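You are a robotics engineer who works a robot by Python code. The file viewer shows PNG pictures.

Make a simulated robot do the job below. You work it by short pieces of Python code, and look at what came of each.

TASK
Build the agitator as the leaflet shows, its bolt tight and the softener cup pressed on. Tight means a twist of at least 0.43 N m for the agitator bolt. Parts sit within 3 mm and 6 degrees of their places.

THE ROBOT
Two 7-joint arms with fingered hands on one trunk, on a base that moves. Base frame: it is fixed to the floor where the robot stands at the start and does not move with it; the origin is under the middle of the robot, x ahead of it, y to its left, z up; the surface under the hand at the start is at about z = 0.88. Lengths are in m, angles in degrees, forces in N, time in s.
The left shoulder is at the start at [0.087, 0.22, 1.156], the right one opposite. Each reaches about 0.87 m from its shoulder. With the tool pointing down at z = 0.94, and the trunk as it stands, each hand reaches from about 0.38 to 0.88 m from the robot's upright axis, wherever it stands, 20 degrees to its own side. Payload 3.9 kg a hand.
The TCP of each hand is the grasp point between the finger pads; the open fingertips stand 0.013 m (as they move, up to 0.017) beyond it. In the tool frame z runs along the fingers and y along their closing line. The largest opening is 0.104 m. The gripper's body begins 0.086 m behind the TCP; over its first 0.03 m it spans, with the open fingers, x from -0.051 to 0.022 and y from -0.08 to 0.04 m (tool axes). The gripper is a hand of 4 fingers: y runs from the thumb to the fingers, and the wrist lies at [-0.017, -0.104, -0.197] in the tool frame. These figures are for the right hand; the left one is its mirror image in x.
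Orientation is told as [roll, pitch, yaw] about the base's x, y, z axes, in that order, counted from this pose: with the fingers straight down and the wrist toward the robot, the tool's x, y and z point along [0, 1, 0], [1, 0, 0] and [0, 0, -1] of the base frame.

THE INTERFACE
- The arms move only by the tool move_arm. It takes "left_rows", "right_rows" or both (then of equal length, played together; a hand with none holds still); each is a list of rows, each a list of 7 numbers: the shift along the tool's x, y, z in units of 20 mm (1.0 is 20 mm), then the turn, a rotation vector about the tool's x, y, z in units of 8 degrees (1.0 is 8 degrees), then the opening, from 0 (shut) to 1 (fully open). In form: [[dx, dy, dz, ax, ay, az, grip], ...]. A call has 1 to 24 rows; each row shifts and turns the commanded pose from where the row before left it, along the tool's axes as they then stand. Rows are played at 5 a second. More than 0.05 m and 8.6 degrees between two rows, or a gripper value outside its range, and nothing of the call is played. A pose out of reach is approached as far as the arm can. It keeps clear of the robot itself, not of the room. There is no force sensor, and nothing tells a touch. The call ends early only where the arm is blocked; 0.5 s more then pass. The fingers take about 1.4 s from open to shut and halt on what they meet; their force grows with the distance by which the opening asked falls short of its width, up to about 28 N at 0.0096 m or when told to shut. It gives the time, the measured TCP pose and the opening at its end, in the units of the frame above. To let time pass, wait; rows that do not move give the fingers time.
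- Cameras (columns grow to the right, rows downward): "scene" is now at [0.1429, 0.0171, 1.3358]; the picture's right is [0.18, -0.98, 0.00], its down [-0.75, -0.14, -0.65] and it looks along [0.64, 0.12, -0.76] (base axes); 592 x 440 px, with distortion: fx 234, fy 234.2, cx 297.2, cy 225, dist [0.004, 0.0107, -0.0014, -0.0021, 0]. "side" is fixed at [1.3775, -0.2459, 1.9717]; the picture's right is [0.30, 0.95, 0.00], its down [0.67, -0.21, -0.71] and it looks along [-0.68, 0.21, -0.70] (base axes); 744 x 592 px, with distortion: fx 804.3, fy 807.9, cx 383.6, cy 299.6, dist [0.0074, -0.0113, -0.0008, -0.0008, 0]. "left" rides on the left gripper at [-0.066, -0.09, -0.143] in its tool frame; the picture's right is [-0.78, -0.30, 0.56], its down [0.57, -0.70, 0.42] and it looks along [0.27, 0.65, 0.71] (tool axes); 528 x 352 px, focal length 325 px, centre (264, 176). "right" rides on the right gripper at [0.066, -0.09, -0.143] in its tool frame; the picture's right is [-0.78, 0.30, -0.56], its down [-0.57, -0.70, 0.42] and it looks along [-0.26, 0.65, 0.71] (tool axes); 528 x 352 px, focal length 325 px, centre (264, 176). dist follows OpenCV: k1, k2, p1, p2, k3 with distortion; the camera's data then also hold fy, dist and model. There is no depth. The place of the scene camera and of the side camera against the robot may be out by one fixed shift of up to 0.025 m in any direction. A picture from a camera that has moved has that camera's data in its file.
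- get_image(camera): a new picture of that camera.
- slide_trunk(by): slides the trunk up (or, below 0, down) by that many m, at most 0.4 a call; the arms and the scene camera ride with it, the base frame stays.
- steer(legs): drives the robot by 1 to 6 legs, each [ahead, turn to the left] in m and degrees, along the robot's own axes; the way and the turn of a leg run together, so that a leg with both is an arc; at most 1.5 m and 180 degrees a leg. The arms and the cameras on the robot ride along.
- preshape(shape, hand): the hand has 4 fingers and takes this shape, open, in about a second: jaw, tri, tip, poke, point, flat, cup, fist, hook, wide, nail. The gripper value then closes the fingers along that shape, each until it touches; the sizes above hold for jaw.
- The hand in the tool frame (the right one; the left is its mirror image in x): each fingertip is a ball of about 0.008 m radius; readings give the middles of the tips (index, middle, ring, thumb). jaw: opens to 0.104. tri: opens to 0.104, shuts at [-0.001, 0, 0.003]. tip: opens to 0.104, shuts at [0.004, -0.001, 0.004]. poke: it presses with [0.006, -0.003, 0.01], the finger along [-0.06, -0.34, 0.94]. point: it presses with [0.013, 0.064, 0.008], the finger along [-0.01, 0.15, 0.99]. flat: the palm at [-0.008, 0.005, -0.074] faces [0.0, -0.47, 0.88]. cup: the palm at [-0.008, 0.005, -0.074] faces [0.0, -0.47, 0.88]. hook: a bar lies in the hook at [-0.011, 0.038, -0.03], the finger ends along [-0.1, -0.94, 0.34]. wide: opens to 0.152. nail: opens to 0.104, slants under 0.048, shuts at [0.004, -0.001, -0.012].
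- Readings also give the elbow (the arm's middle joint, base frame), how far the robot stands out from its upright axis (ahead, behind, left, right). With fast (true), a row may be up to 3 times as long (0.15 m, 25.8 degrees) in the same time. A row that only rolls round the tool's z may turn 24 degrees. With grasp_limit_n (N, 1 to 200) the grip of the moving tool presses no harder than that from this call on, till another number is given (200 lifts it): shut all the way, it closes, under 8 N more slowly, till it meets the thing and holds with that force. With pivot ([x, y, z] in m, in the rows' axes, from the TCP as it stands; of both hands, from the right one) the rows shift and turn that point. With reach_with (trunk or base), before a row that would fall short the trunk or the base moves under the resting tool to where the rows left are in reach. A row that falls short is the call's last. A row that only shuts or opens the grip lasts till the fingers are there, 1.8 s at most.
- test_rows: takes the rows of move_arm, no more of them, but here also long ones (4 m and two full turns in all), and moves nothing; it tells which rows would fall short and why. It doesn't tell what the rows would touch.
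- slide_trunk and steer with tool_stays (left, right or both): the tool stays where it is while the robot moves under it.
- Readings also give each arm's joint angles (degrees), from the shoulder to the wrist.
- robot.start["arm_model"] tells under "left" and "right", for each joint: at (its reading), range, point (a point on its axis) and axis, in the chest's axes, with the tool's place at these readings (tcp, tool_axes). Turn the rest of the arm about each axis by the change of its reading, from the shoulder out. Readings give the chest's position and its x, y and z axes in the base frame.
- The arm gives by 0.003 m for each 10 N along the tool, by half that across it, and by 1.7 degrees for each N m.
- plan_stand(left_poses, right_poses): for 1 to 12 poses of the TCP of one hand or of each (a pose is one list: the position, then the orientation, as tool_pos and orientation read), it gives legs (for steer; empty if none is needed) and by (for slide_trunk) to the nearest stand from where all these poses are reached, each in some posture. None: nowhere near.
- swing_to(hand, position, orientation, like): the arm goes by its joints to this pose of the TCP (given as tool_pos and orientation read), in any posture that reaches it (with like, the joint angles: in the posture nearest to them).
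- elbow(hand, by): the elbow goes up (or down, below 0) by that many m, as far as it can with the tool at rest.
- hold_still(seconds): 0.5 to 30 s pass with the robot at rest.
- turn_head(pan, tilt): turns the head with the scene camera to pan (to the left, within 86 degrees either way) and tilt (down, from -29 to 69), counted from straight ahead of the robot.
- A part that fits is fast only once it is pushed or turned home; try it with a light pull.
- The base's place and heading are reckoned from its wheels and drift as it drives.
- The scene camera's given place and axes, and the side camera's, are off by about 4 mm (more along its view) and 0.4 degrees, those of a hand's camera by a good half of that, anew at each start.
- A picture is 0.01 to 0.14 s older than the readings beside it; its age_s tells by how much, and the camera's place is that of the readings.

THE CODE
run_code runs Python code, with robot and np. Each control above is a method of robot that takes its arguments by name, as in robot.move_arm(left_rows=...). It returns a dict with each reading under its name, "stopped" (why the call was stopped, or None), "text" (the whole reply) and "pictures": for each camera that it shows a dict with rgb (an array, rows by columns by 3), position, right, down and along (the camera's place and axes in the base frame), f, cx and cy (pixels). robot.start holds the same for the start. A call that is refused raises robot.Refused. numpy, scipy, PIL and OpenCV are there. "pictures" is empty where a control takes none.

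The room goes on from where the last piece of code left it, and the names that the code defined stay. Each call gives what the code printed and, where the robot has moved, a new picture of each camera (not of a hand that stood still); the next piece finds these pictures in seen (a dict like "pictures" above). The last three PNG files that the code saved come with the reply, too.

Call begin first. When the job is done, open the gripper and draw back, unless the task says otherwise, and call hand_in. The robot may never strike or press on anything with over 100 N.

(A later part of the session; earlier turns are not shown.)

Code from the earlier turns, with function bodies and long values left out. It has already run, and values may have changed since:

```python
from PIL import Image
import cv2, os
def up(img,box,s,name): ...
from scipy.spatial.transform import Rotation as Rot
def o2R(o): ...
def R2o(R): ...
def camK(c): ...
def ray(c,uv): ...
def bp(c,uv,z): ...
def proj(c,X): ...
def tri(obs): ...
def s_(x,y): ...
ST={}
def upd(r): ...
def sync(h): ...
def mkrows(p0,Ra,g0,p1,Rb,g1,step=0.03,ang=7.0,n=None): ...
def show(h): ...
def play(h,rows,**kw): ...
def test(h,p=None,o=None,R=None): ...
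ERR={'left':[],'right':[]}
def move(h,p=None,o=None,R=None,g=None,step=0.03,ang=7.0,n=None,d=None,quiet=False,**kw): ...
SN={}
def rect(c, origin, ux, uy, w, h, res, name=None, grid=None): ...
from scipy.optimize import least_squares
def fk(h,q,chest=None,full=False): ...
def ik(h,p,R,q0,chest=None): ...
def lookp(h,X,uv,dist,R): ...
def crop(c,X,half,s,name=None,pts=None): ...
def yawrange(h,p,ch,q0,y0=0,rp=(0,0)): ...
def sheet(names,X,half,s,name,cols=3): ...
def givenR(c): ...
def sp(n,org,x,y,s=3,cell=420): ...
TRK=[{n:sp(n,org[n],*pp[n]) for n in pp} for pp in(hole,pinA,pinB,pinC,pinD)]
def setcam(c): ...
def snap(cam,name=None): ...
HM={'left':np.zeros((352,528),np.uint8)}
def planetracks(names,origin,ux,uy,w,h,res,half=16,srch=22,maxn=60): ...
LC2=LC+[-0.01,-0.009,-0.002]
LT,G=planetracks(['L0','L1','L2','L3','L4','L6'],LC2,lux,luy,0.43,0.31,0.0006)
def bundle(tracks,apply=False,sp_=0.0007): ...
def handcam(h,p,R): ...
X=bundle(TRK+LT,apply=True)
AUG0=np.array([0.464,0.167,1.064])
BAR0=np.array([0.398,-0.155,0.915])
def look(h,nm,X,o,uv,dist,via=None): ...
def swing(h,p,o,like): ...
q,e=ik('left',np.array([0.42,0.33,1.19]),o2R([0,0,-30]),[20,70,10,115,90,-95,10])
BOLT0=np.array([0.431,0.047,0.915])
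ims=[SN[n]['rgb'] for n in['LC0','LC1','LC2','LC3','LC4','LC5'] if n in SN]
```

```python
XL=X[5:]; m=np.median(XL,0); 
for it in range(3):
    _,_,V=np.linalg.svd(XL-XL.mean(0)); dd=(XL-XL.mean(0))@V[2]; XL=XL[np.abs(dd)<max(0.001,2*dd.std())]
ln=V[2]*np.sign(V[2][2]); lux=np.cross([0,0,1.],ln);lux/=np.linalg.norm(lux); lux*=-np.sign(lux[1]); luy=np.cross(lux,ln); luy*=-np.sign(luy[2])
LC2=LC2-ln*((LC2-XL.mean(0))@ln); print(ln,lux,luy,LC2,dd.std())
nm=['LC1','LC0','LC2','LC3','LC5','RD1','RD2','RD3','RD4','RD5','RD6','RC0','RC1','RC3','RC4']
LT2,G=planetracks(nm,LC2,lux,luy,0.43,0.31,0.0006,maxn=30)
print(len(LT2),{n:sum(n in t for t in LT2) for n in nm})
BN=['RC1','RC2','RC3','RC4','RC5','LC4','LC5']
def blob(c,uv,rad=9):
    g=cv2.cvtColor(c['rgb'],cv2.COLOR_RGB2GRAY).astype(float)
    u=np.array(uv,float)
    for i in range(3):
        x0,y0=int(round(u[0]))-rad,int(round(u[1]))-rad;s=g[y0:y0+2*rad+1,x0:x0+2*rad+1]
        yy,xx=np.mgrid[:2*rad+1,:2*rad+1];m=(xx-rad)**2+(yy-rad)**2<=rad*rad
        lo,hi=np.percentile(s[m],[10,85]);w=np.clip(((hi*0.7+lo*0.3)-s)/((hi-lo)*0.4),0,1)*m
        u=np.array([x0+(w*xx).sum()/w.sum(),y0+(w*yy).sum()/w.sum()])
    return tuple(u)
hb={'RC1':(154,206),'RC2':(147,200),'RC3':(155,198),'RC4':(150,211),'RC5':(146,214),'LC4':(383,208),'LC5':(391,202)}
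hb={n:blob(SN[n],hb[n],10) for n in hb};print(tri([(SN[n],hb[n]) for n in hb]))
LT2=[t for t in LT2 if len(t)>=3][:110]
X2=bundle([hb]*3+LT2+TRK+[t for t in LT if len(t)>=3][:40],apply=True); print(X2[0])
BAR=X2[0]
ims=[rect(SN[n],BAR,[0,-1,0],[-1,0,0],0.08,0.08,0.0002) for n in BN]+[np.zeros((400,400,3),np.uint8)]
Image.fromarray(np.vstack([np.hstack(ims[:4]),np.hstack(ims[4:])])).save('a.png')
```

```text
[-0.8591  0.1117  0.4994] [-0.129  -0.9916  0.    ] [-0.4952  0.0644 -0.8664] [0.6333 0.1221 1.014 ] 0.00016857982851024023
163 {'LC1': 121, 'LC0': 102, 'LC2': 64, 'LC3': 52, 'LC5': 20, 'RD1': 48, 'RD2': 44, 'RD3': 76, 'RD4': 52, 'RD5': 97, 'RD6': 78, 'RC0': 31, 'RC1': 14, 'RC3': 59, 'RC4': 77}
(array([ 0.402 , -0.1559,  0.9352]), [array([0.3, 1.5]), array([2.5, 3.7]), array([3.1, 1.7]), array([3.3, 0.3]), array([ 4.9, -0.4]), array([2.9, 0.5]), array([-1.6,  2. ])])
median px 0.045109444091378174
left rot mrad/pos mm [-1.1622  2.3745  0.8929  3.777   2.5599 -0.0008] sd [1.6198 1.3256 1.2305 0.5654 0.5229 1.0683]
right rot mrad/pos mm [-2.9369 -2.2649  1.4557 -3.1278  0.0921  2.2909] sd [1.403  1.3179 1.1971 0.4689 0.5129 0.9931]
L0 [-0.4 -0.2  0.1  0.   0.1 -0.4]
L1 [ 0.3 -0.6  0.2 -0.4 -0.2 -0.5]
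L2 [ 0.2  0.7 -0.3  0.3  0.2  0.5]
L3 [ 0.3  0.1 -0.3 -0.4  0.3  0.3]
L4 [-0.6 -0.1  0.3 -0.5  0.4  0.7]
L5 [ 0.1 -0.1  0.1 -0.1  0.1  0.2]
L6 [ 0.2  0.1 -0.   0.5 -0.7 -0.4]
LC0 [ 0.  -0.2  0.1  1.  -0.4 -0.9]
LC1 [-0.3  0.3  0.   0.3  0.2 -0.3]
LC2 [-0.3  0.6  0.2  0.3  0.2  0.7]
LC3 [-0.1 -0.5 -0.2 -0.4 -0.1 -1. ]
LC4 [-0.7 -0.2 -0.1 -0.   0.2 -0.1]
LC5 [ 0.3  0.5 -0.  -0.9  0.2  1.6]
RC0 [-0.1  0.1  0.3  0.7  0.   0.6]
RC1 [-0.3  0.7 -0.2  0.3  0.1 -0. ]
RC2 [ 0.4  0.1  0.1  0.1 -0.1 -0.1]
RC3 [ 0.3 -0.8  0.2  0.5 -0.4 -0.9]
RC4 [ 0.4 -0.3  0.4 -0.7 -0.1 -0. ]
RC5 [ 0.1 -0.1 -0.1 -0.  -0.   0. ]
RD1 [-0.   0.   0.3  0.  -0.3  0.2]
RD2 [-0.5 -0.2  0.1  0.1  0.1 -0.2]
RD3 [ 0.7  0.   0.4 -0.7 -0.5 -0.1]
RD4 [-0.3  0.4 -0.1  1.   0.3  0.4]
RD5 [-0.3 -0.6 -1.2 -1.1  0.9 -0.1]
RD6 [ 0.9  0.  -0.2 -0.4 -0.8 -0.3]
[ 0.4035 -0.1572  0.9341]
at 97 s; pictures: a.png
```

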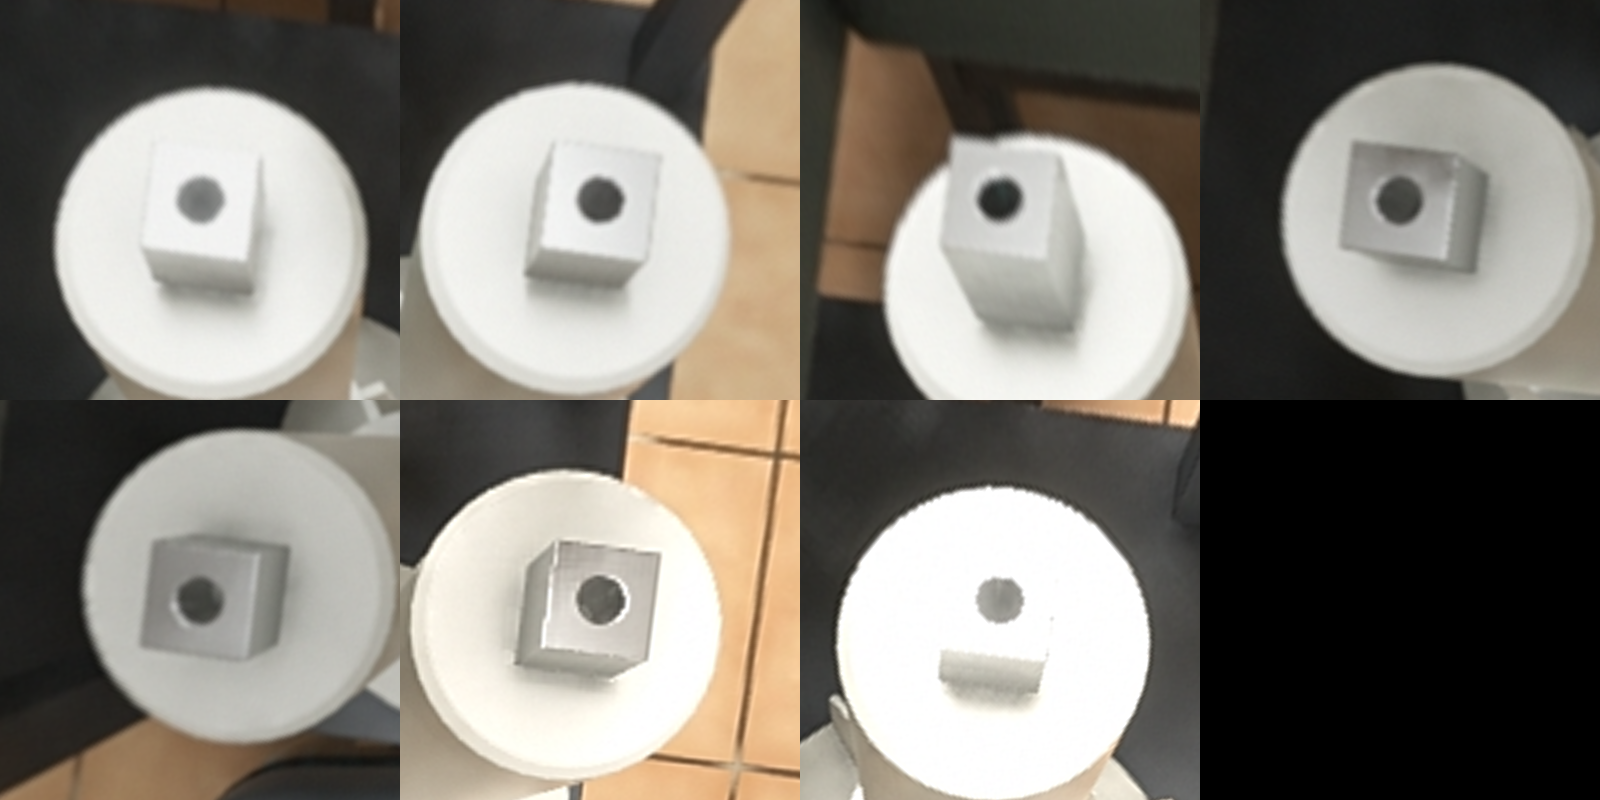

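```python
from scipy.ndimage import map_coordinates
def circ(C,r,n=72,a0=0,a1=360,nrm=None):
    a=np.radians(np.linspace(a0,a1,n,endpoint=False)); Q=np.c_[np.cos(a),np.sin(a),0*a]*r
    if nrm is not None:
        nrm=np.array(nrm)/np.linalg.norm(nrm); ax=np.cross([0,0,1],nrm); s=np.linalg.norm(ax)
        if s>1e-9: Q=Q@Rot.from_rotvec(ax/s*np.arcsin(s)).as_matrix().T
    return np.array(C)+Q
def edgepts(c,C,r,srch=4,pol=0,n=72,thr=6,side=None,nrm=None,mask=True):
    g=cv2.GaussianBlur(c['rgb'].astype(np.float32),(0,0),0.6)
    Pn=circ(C,r,n,nrm=nrm);U=proj(c,Pn);T=np.roll(U,-1,0)-np.roll(U,1,0);N=np.c_[T[:,1],-T[:,0]];N/=np.linalg.norm(N,axis=1)[:,None]
    N*=np.sign(((U-proj(c,C))*N).sum(1))[:,None]
    t=np.arange(-srch-1,srch+1.01,0.25);out=[]
    v=np.array(c['position'])-np.array(C);v[2]=0;v/=np.linalg.norm(v)
    for k,(u,nn) in enumerate(zip(U,N)):
        if not(3<u[0]<g.shape[1]-4 and 3<u[1]<g.shape[0]-4): continue
        if mask and c['cam'] in HM and HM[c['cam']][int(u[1]),int(u[0])]: continue
        s=(Pn[k]-C)@v/r
        if side=='far' and s>0.1: continue
        if side=='near' and s<-0.1: continue
        q=u+t[:,None]*nn
        pr=np.stack([map_coordinates(g[...,ch],[q[:,1],q[:,0]],order=1) for ch in range(3)],1)
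        d=(pr[4:]-pr[:-4]); dm=np.linalg.norm(d,axis=1)/1.732 if pol==0 else d.mean(1)*pol
        i=np.argmax(dm)
        if dm[i]<thr or i in(0,len(dm)-1): continue
        w=np.clip(dm[max(0,i-3):i+4]-0.6*dm[i],0,None); tt=(t[2:-2][max(0,i-3):i+4]*w).sum()/w.sum()
        out.append(u+tt*nn)
    return np.array(out).reshape(-1,2)
def fitc(views,C,r,fix='',srch=(5,2.5),pol=0,side=None,out=None,thr=6,mask=True,quiet=False,half=None):
    views=[SN[v] if isinstance(v,str) else v for v in views]
    x=np.r_[C,r].astype(float);free=[i for i in range(4) if 'xyzr'[i] not in fix]
    for s in srch:
        E=[edgepts(c,x[:3],x[3],s,pol,side=side,thr=thr,mask=mask) for c in views]
        rays=[(camK(c)[3],np.array([ray(c,u)[1] for u in e]).reshape(-1,3)) for c,e in zip(views,E)]
        def f(y):
            z=x.copy();z[free]=y;o=[]
            for p,v in rays:
                Q=p+v*((z[2]-p[2])/v[:,2:]);o.append(np.linalg.norm(Q[:,:2]-z[:2],axis=1)-z[3])
            return np.concatenate(o)*1000
        so=least_squares(f,x[free],loss='cauchy',f_scale=0.25,x_scale=1e-3);x[free]=so.x
    if not quiet: print('circle',x.round(4),'n',len(so.fun),'med',np.median(np.abs(so.fun)).round(2))
    if out:
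        ims=[]
        for c,e in zip(views,E):
            U=proj(c,circ(x[:3],x[3],90));hf=half or int(np.ptp(U,axis=0).max()/2+12);uv=proj(c,x[:3]);s=500/(2*hf)
            x0=int(round(uv[0]-hf));y0=int(round(uv[1]-hf))
            a=np.array(Image.fromarray(c['rgb']).crop((x0,y0,x0+2*hf,y0+2*hf)).resize((500,500),Image.BICUBIC))
            for u in U: cv2.circle(a,(int((u[0]-x0+.5)*s),int((u[1]-y0+.5)*s)),1,(255,0,0),-1)
            ims.append(a)
        tile(ims,out)
    return x
def tile(ims,name,cols=3):
    ims=list(ims);cols=min(cols,len(ims))
    while len(ims)%cols: ims.append(0*ims[0])
    Image.fromarray(np.vstack([np.hstack(ims[i:i+cols]) for i in range(0,len(ims),cols)])).save(name)
AV=['LC0','LC1','LC2','LC3']
a_in=fitc(AV,[0.467,0.168,1.066],0.035,pol=1,srch=(7,4,2),out='a.png')
a_out=fitc(AV,a_in[:3],0.042,pol=-1,srch=(4,2),out='b.png')
bt=fitc(BN,[BAR[0],BAR[1],0.916],0.033,pol=-1,side='far',out='c.png')
```

```text
circle [0.4671 0.1675 1.0685 0.0344] n 287 med 0.13
circle [0.4671 0.1674 1.0688 0.0411] n 246 med 0.15
circle [ 0.4035 -0.157   0.9152  0.034 ] n 265 med 0.13
at 97 s; pictures: a.png, b.png, c.png
```

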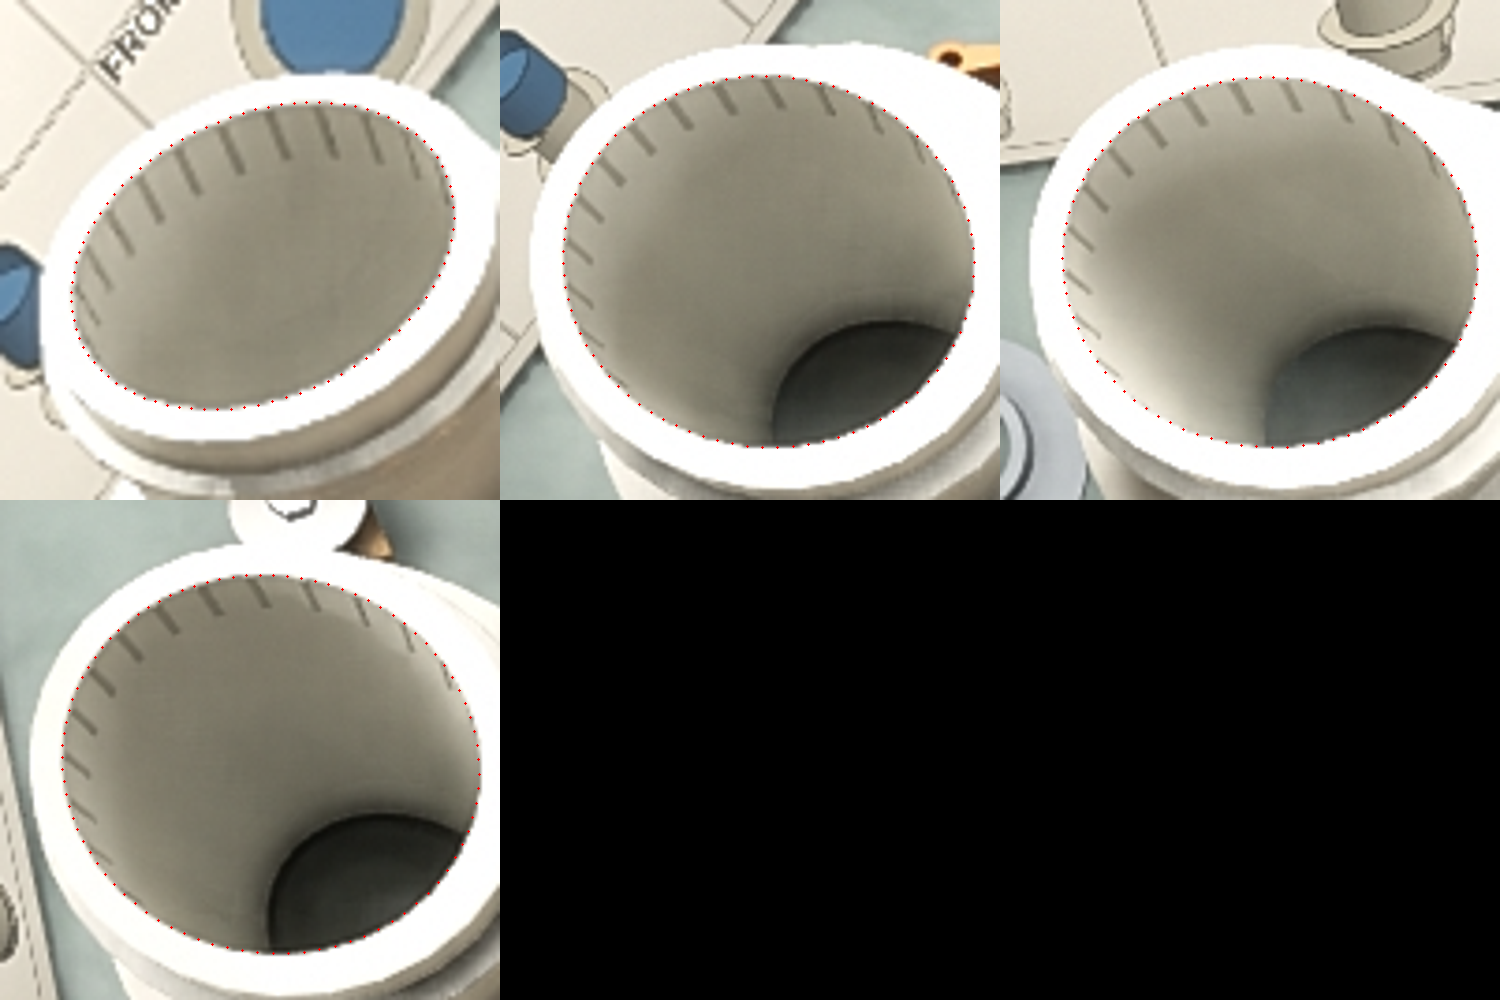

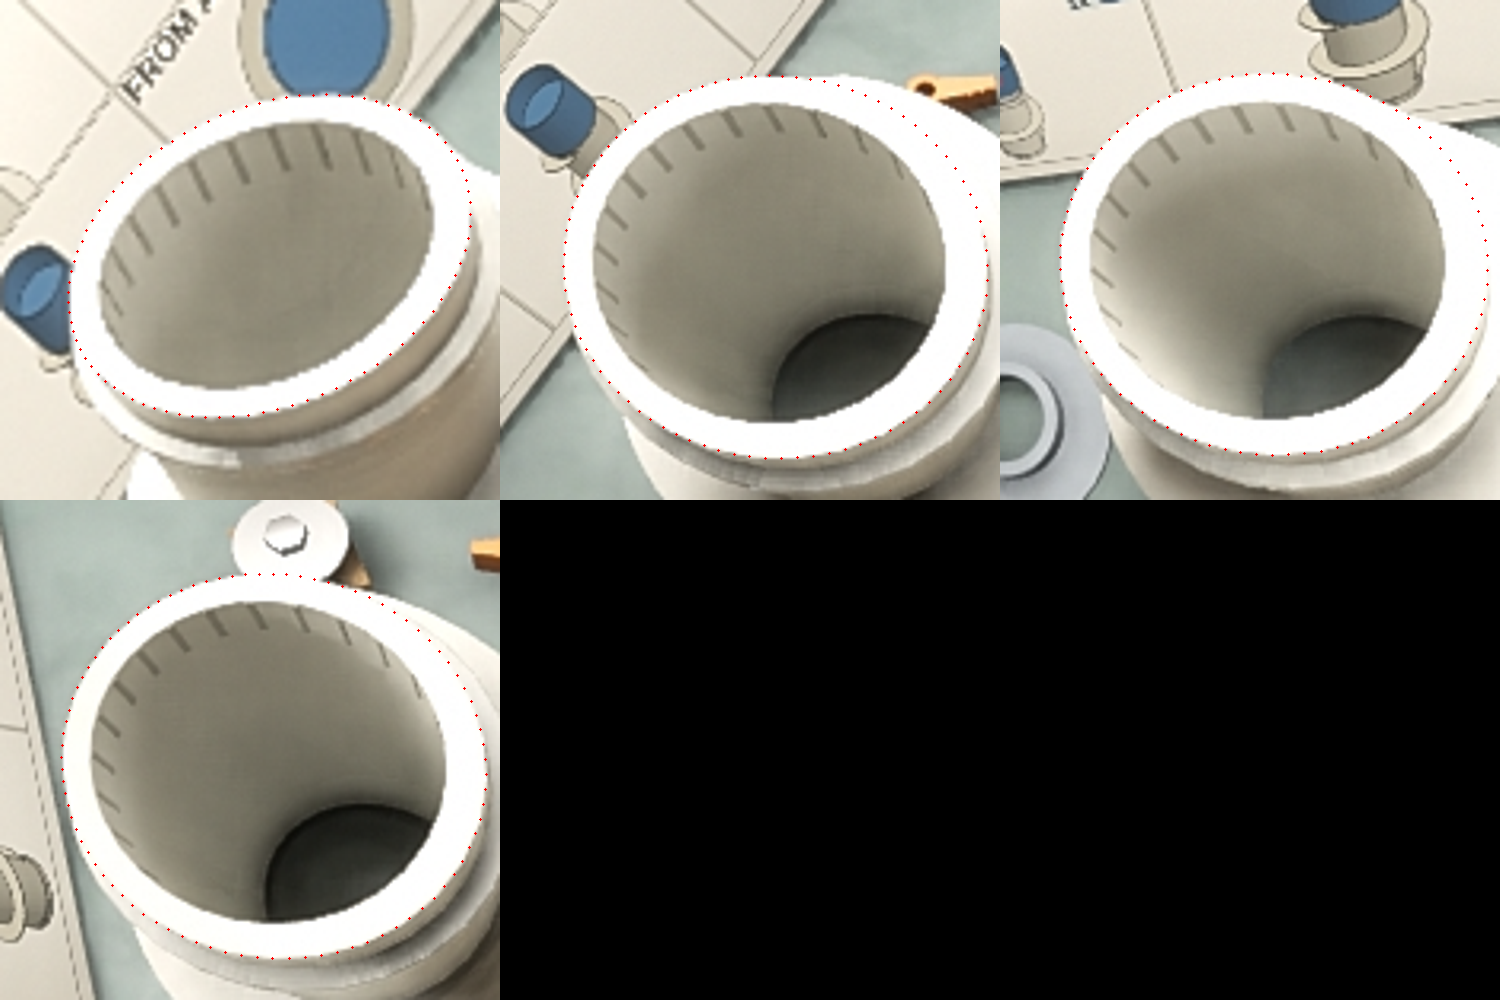

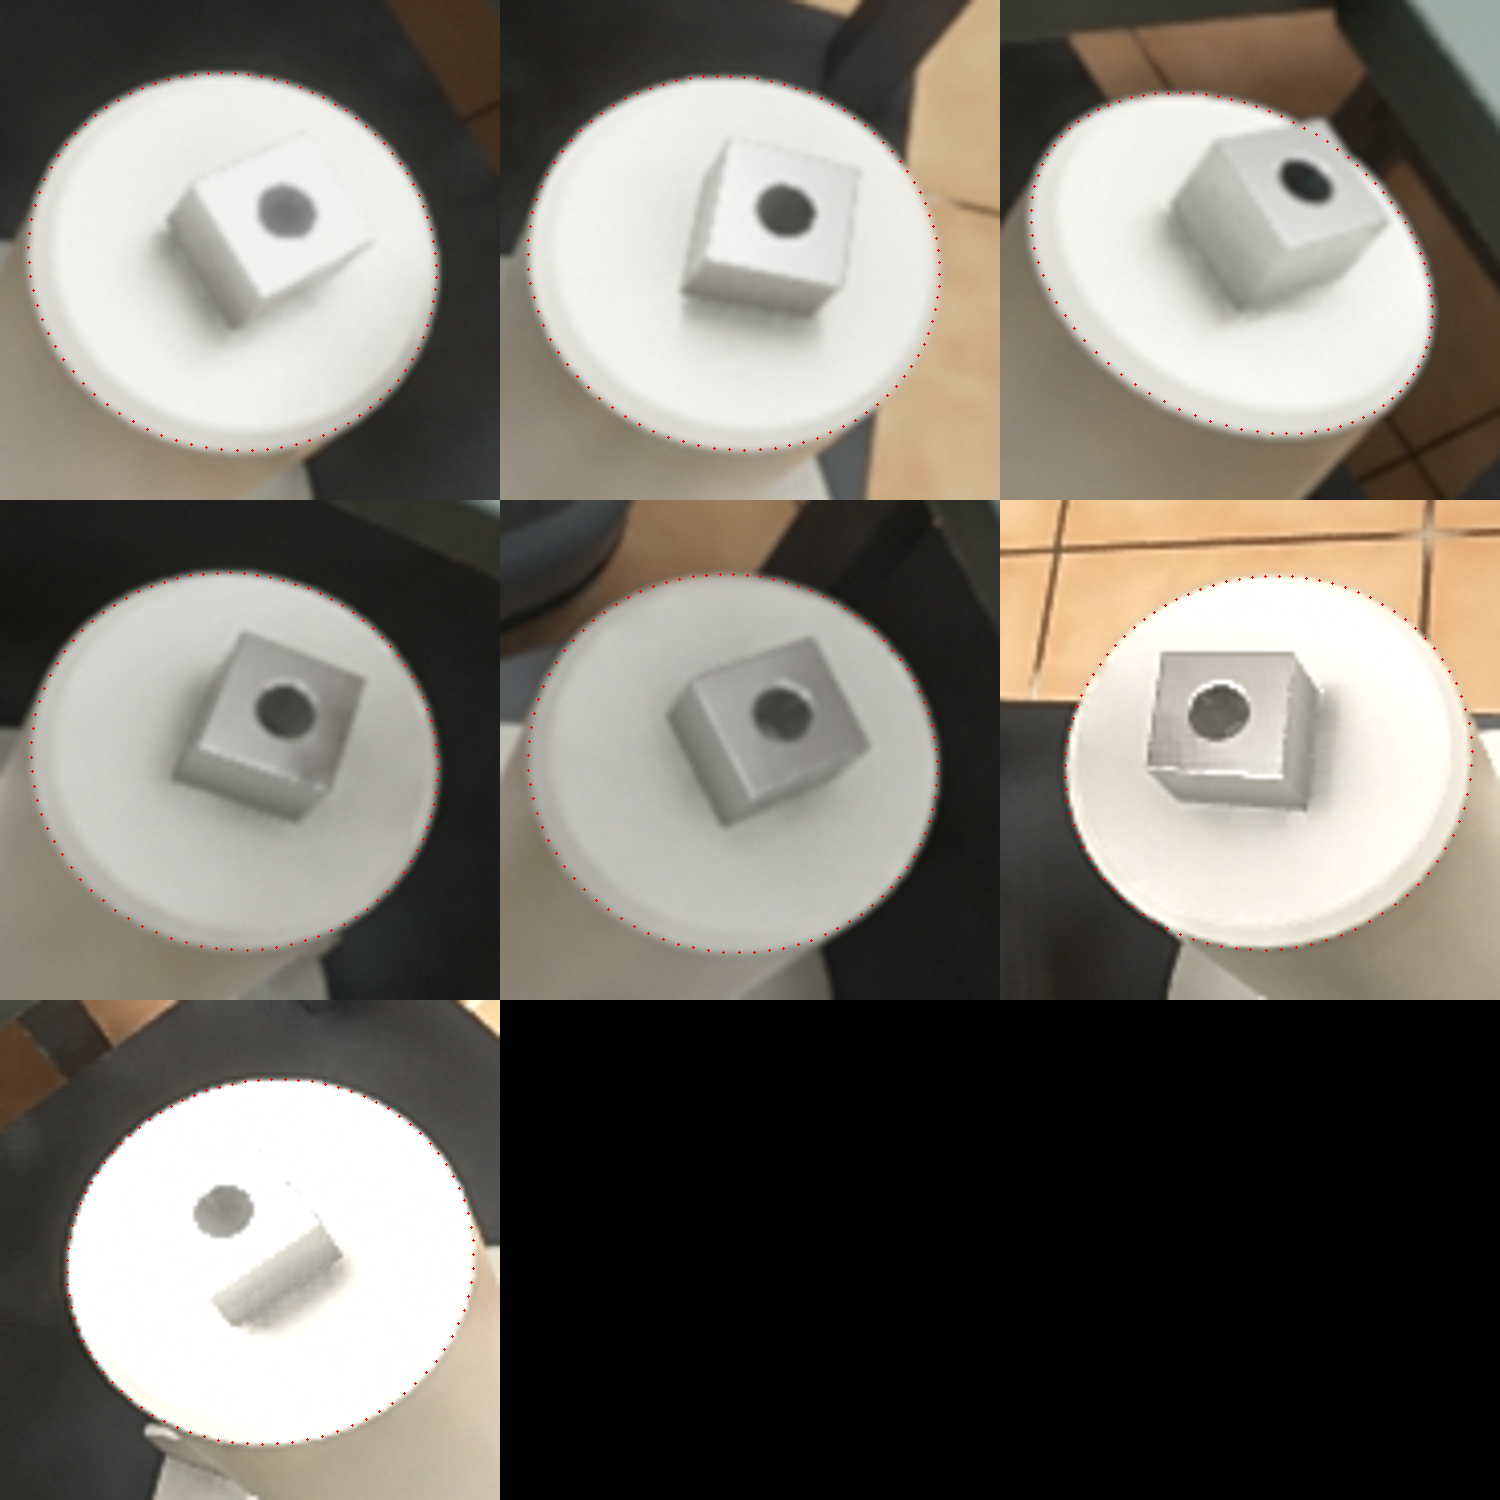

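```python
CV=['L2','L3','L4','L5','L6']
print('cam boss');cb=fitc(CV,[0.3659,0.3118,0.916],0.0155,pol=-1,side='near',srch=(3,2))
print('cam hole');fitc(CV,[0.3659,0.3118,0.916],0.0045,pol=1,srch=(3,2))
print('cam disc');cd=fitc(CV,[0.3659,0.3118,0.886],0.0335,pol=-1,out='a.png')
RV=['L1','L2','L3','L4','L6']
print('ring disc');rd=fitc(RV,[0.478,0.293,0.882],0.034,pol=-1,srch=(7,4,2),out='b.png')
print('ring boss in');ri=fitc(RV,[rd[0],rd[1],0.891],0.016,pol=1,side='far',srch=(4,2))
print('ring boss out');ro=fitc(RV,[rd[0],rd[1],0.891],0.02,pol=-1,side='near',srch=(4,2))
print('collar');
ims=[]
for n in['RC0','RC1','RC3','RC4','LC4','LC5']:
    pts=np.vstack([circ([BAR[0],BAR[1],0.75],0.044,40)])
    ims.append(crop(SN[n],[BAR[0],BAR[1],0.75],62,4,pts=pts))
tile(ims,'c.png')
```

```text
cam boss
circle [0.3659 0.312  0.9154 0.0154] n 191 med 0.12
cam hole
circle [0.3661 0.3118 0.9159 0.0046] n 360 med 0.1
cam disc
circle [0.366  0.3119 0.8884 0.0336] n 344 med 0.15
ring disc
circle [0.4793 0.2937 0.8857 0.0391] n 335 med 0.17
ring boss in
circle [0.4794 0.2937 0.8942 0.0167] n 178 med 0.13
ring boss out
circle [0.4786 0.294  0.8942 0.0211] n 186 med 0.11
collar
at 97 s; pictures: a.png, b.png, c.png
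```

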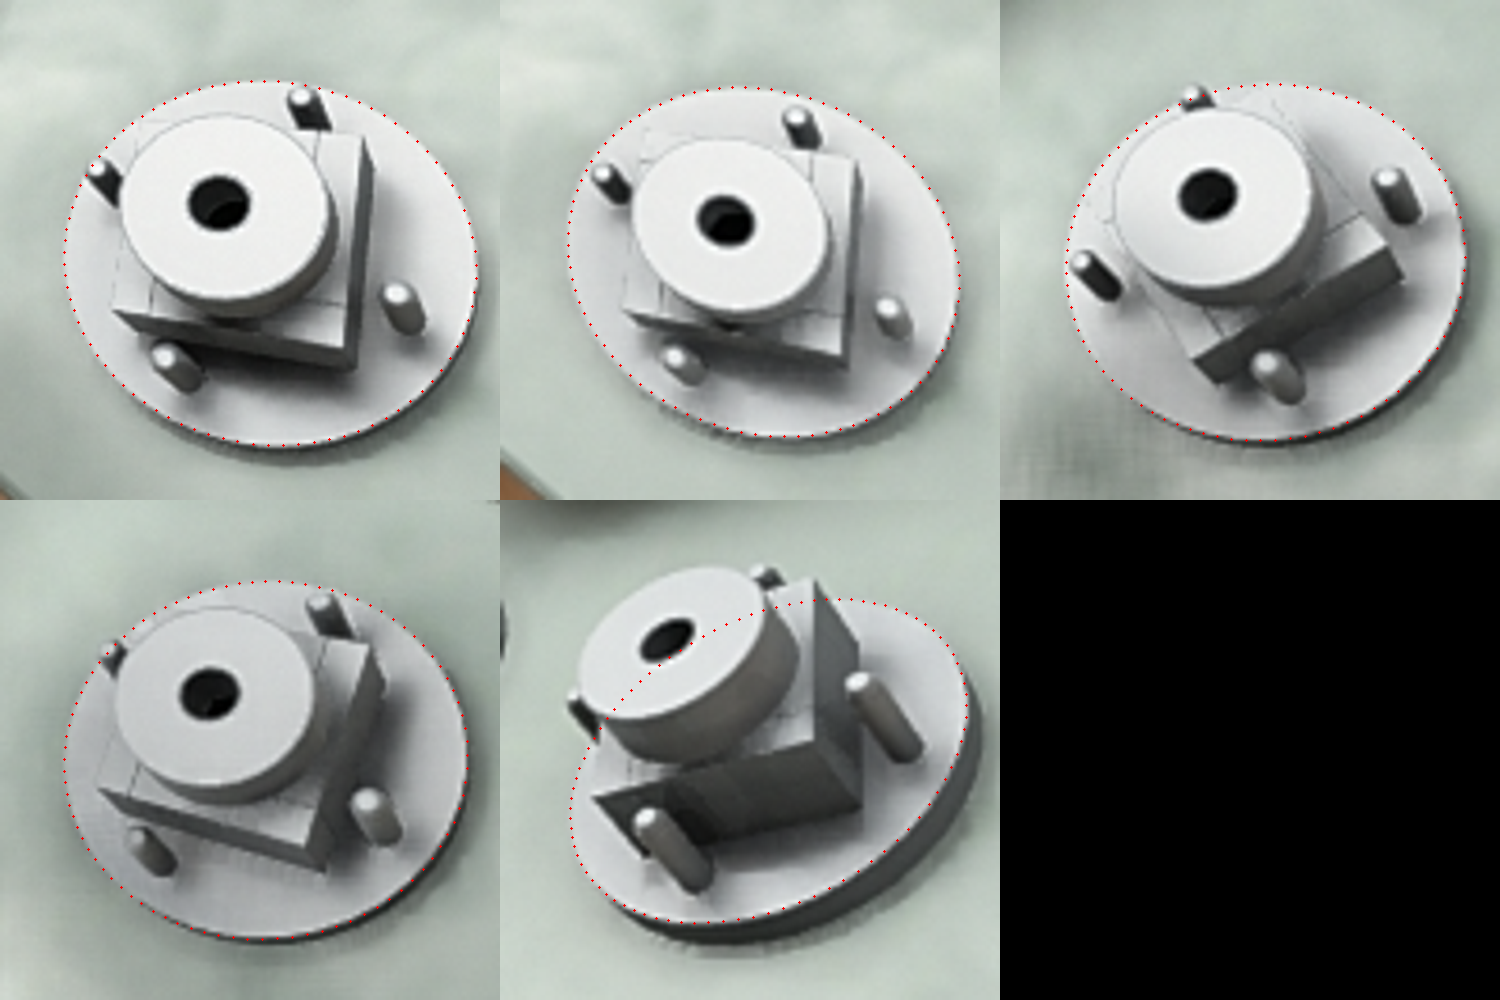

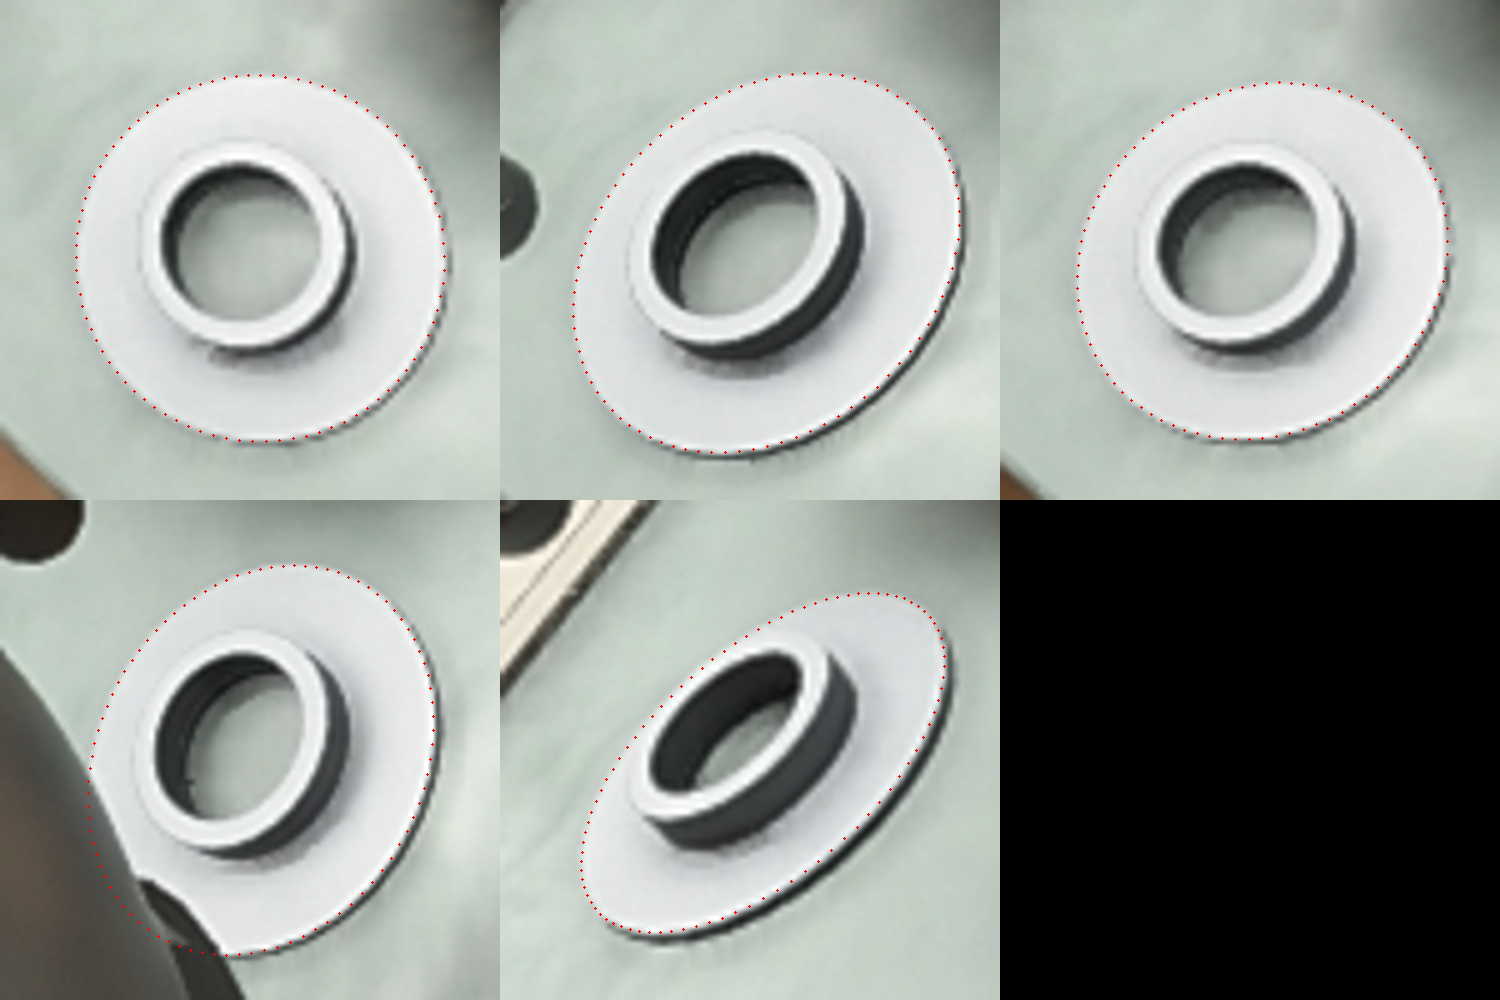

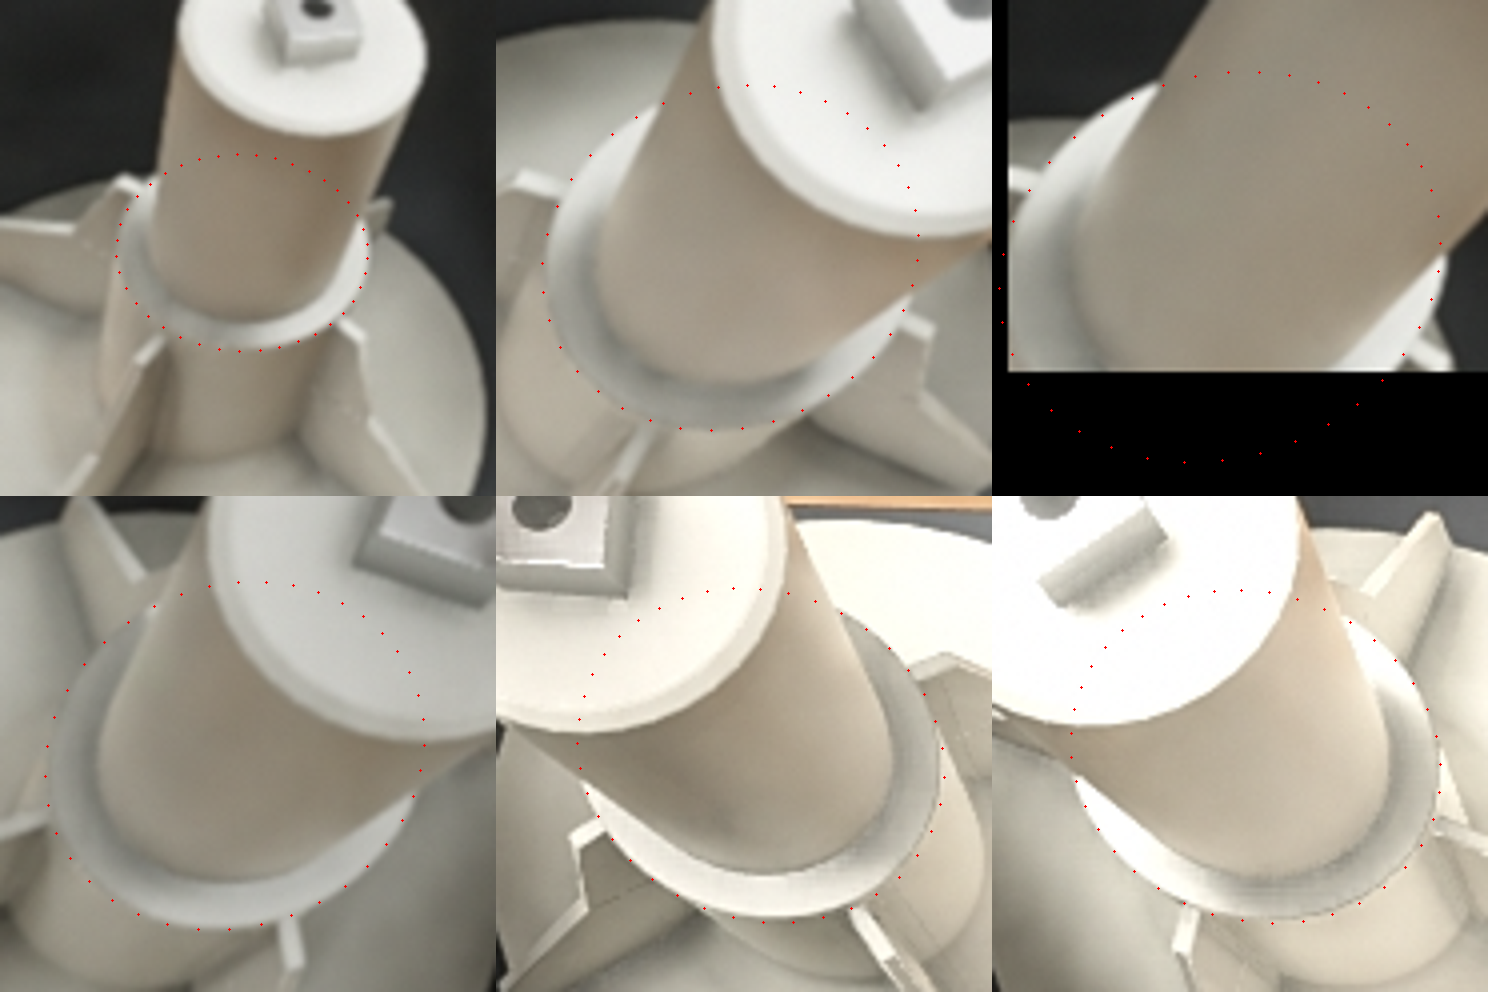

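```python
print('collar',fitc(['RC0','RC1','RC2','RC4','RC5','LC4','LC5'],[BAR[0],BAR[1],0.751],0.0435,side='near',srch=(2,1.5)))
def top(c,X,w,res,grid=0.01,pts=None):
    if isinstance(c,str): c=SN[c]
    im=rect(c,X,[0,-1,0],[-1,0,0],w,w,res).copy();W=im.shape[0]
    if grid:
        k=int(w/2/grid)
        for i in range(-k,k+1):
            for j in range(-k,k+1):
                cv2.drawMarker(im,(int(round(W/2+i*grid/res)),int(round(W/2+j*grid/res))),(0,200,0) if (i or j) else (255,0,255),cv2.MARKER_CROSS,6,1)
    if pts is not None:
        for q in np.atleast_2d(pts): cv2.circle(im,(int(round(W/2-(q[1]-X[1])/res)),int(round(W/2-(q[0]-X[0])/res))),1,(255,0,0),-1)
    return im
tile([top(n,[0.366,0.3119,0.9045],0.08,0.00016) for n in CV+['LC0']],'a.png')
tile([top(n,[0.371,0.078,0.896],0.05,0.0001) for n in['LC3','RD1','RD2','RD4','RC4','RC5']],'b.png')
tile([top(n,[0.488,0.062,0.896],0.05,0.0001) for n in['LC1','RD1','RD2','RD3','RC4','RC3']],'c.png')
```

```text
circle [ 0.4035 -0.1575  0.7531  0.0438] n 218 med 0.23
collar [ 0.4035 -0.1575  0.7531  0.0438]
at 97 s; pictures: a.png, b.png, c.png
```

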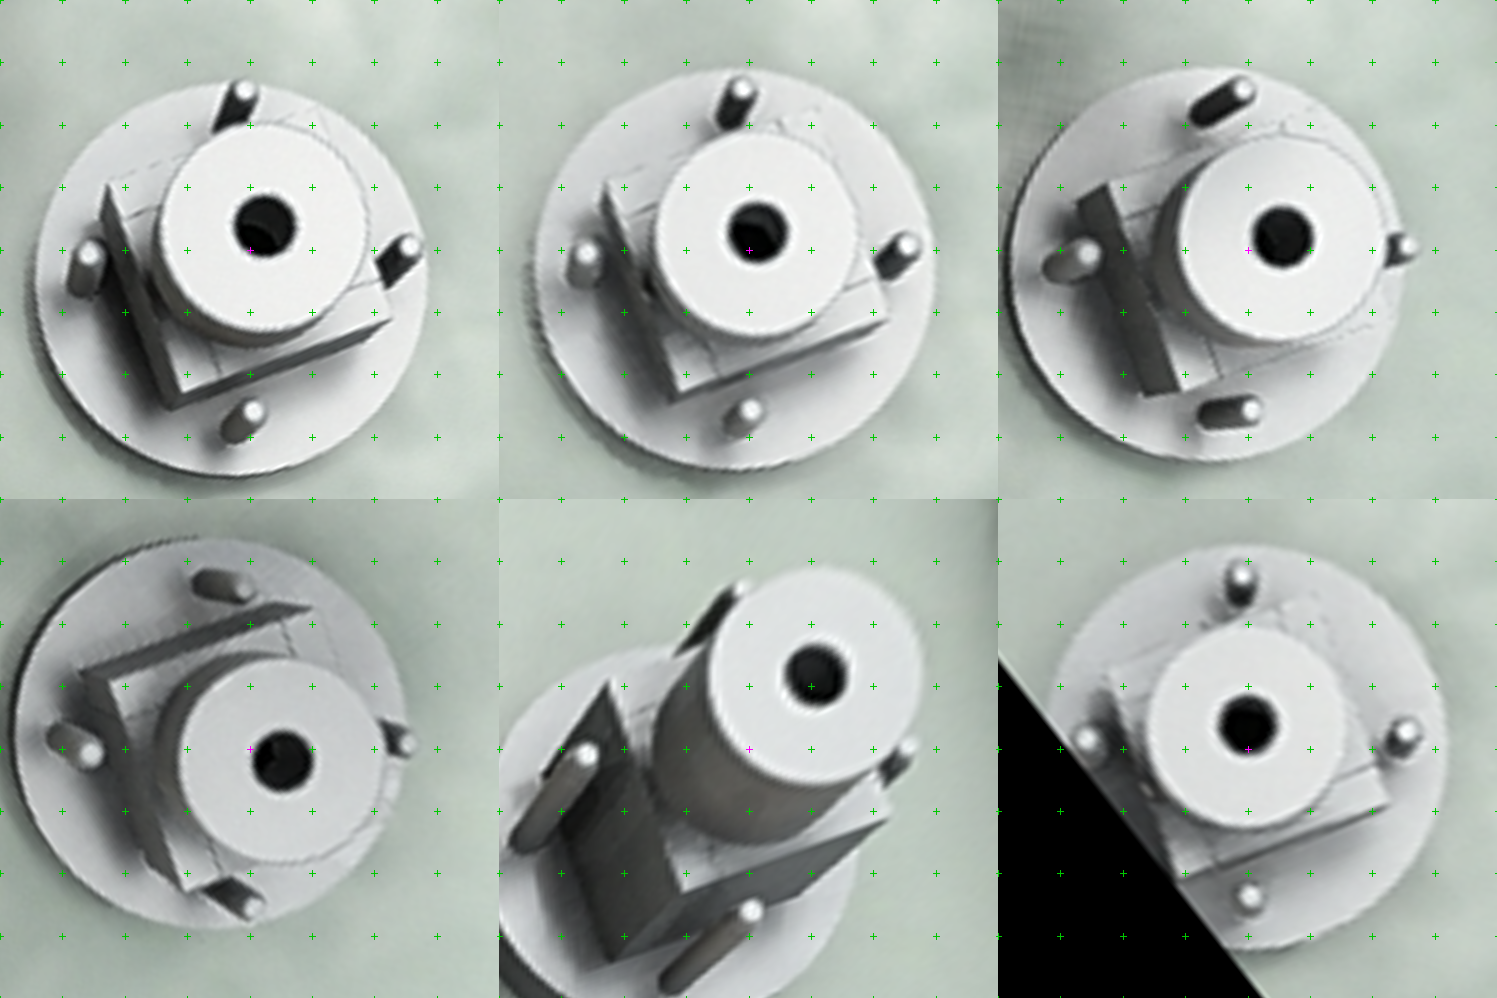

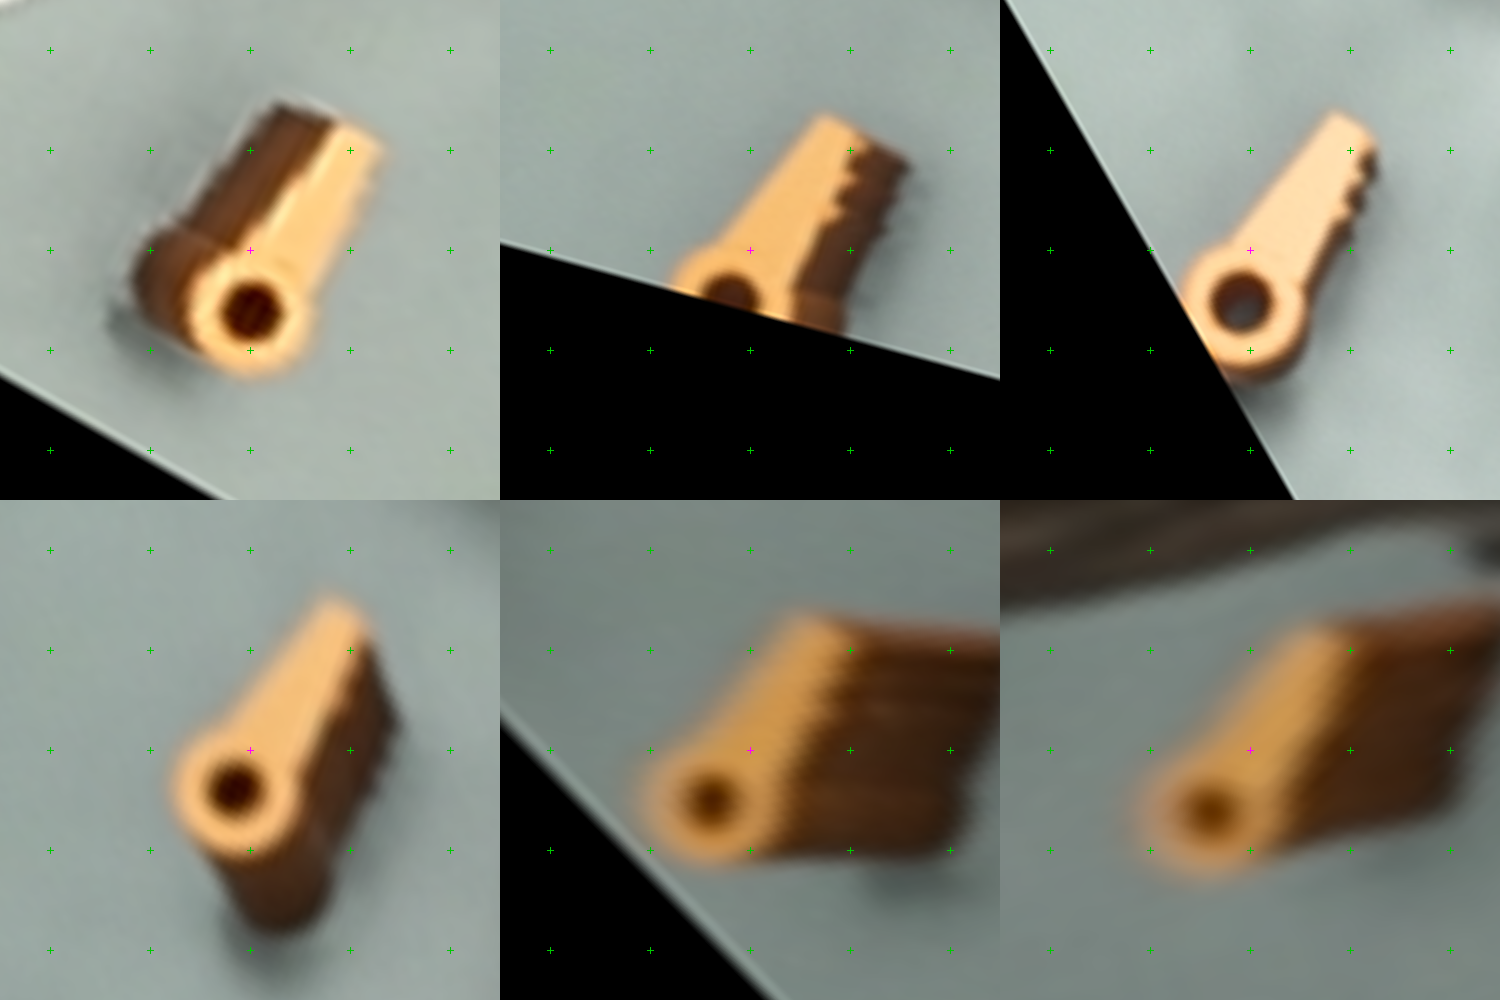

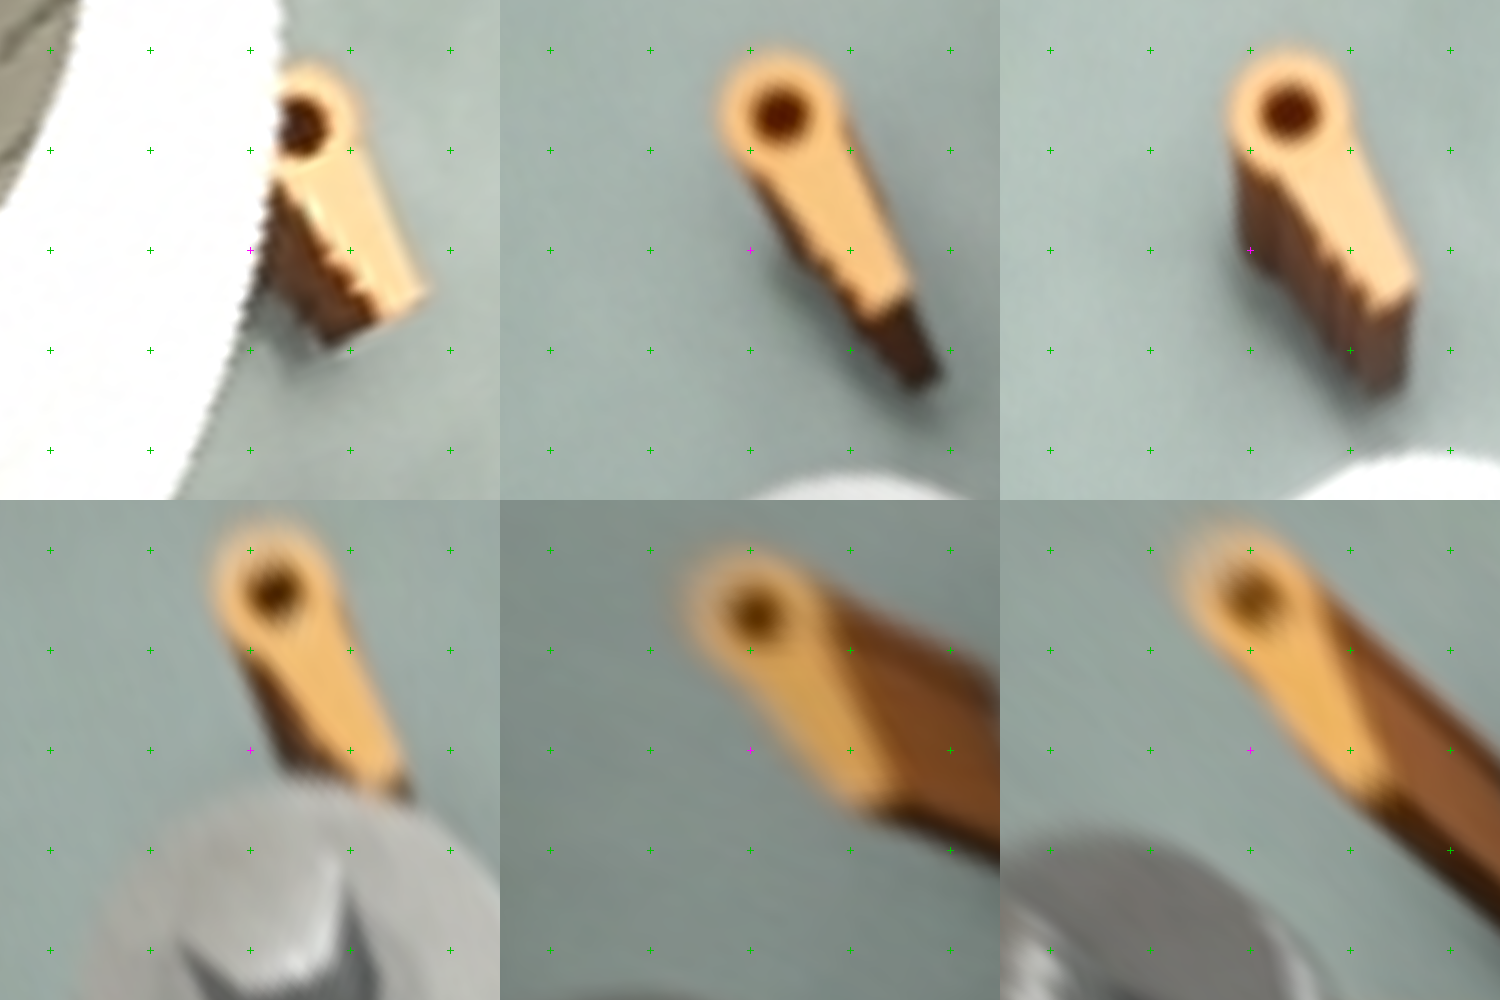

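```python
AUG=np.array([0.4671,0.1675,1.0686])
move('left',[0.36,-0.03,1.15],o=[0,0,-30],quiet=True)
move('left',[0.36,0.30,1.15],o=[0,0,-30],quiet=True)
look('left','LE1',AUG-[0,0,0.04],[0,-35,-40],(400,180),0.28)
r=upd(robot.preshape(shape='tri',hand='left')); print(ST['left']['tips'],ST['left']['gap'])
ims=[]
for n in['LE1','LC0','LC1','LC2','LC3','RC5']:
    pts=np.vstack([circ(AUG-[0,0,0.012],0.044,40),circ(AUG-[0,0,0.03],0.041,40)])
    ims.append(crop(SN[n],AUG-[0,0,0.03],100,2,pts=pts))
tile(ims,'a.png')
```

```text
LE1 tcp [0.4422 0.2879 1.085 ] cam [0.2838 0.3387 1.153 ] every row is in reach
left fingertips at
[[-0.0114  0.0592  0.0026]
 [ 0.0114  0.0603  0.0038]
 [ 0.0305 -0.0075 -0.0514]
 [-0.0001 -0.0599  0.0012]] 0.1037
at 104 s; pictures: scene, left, side, a.png
```

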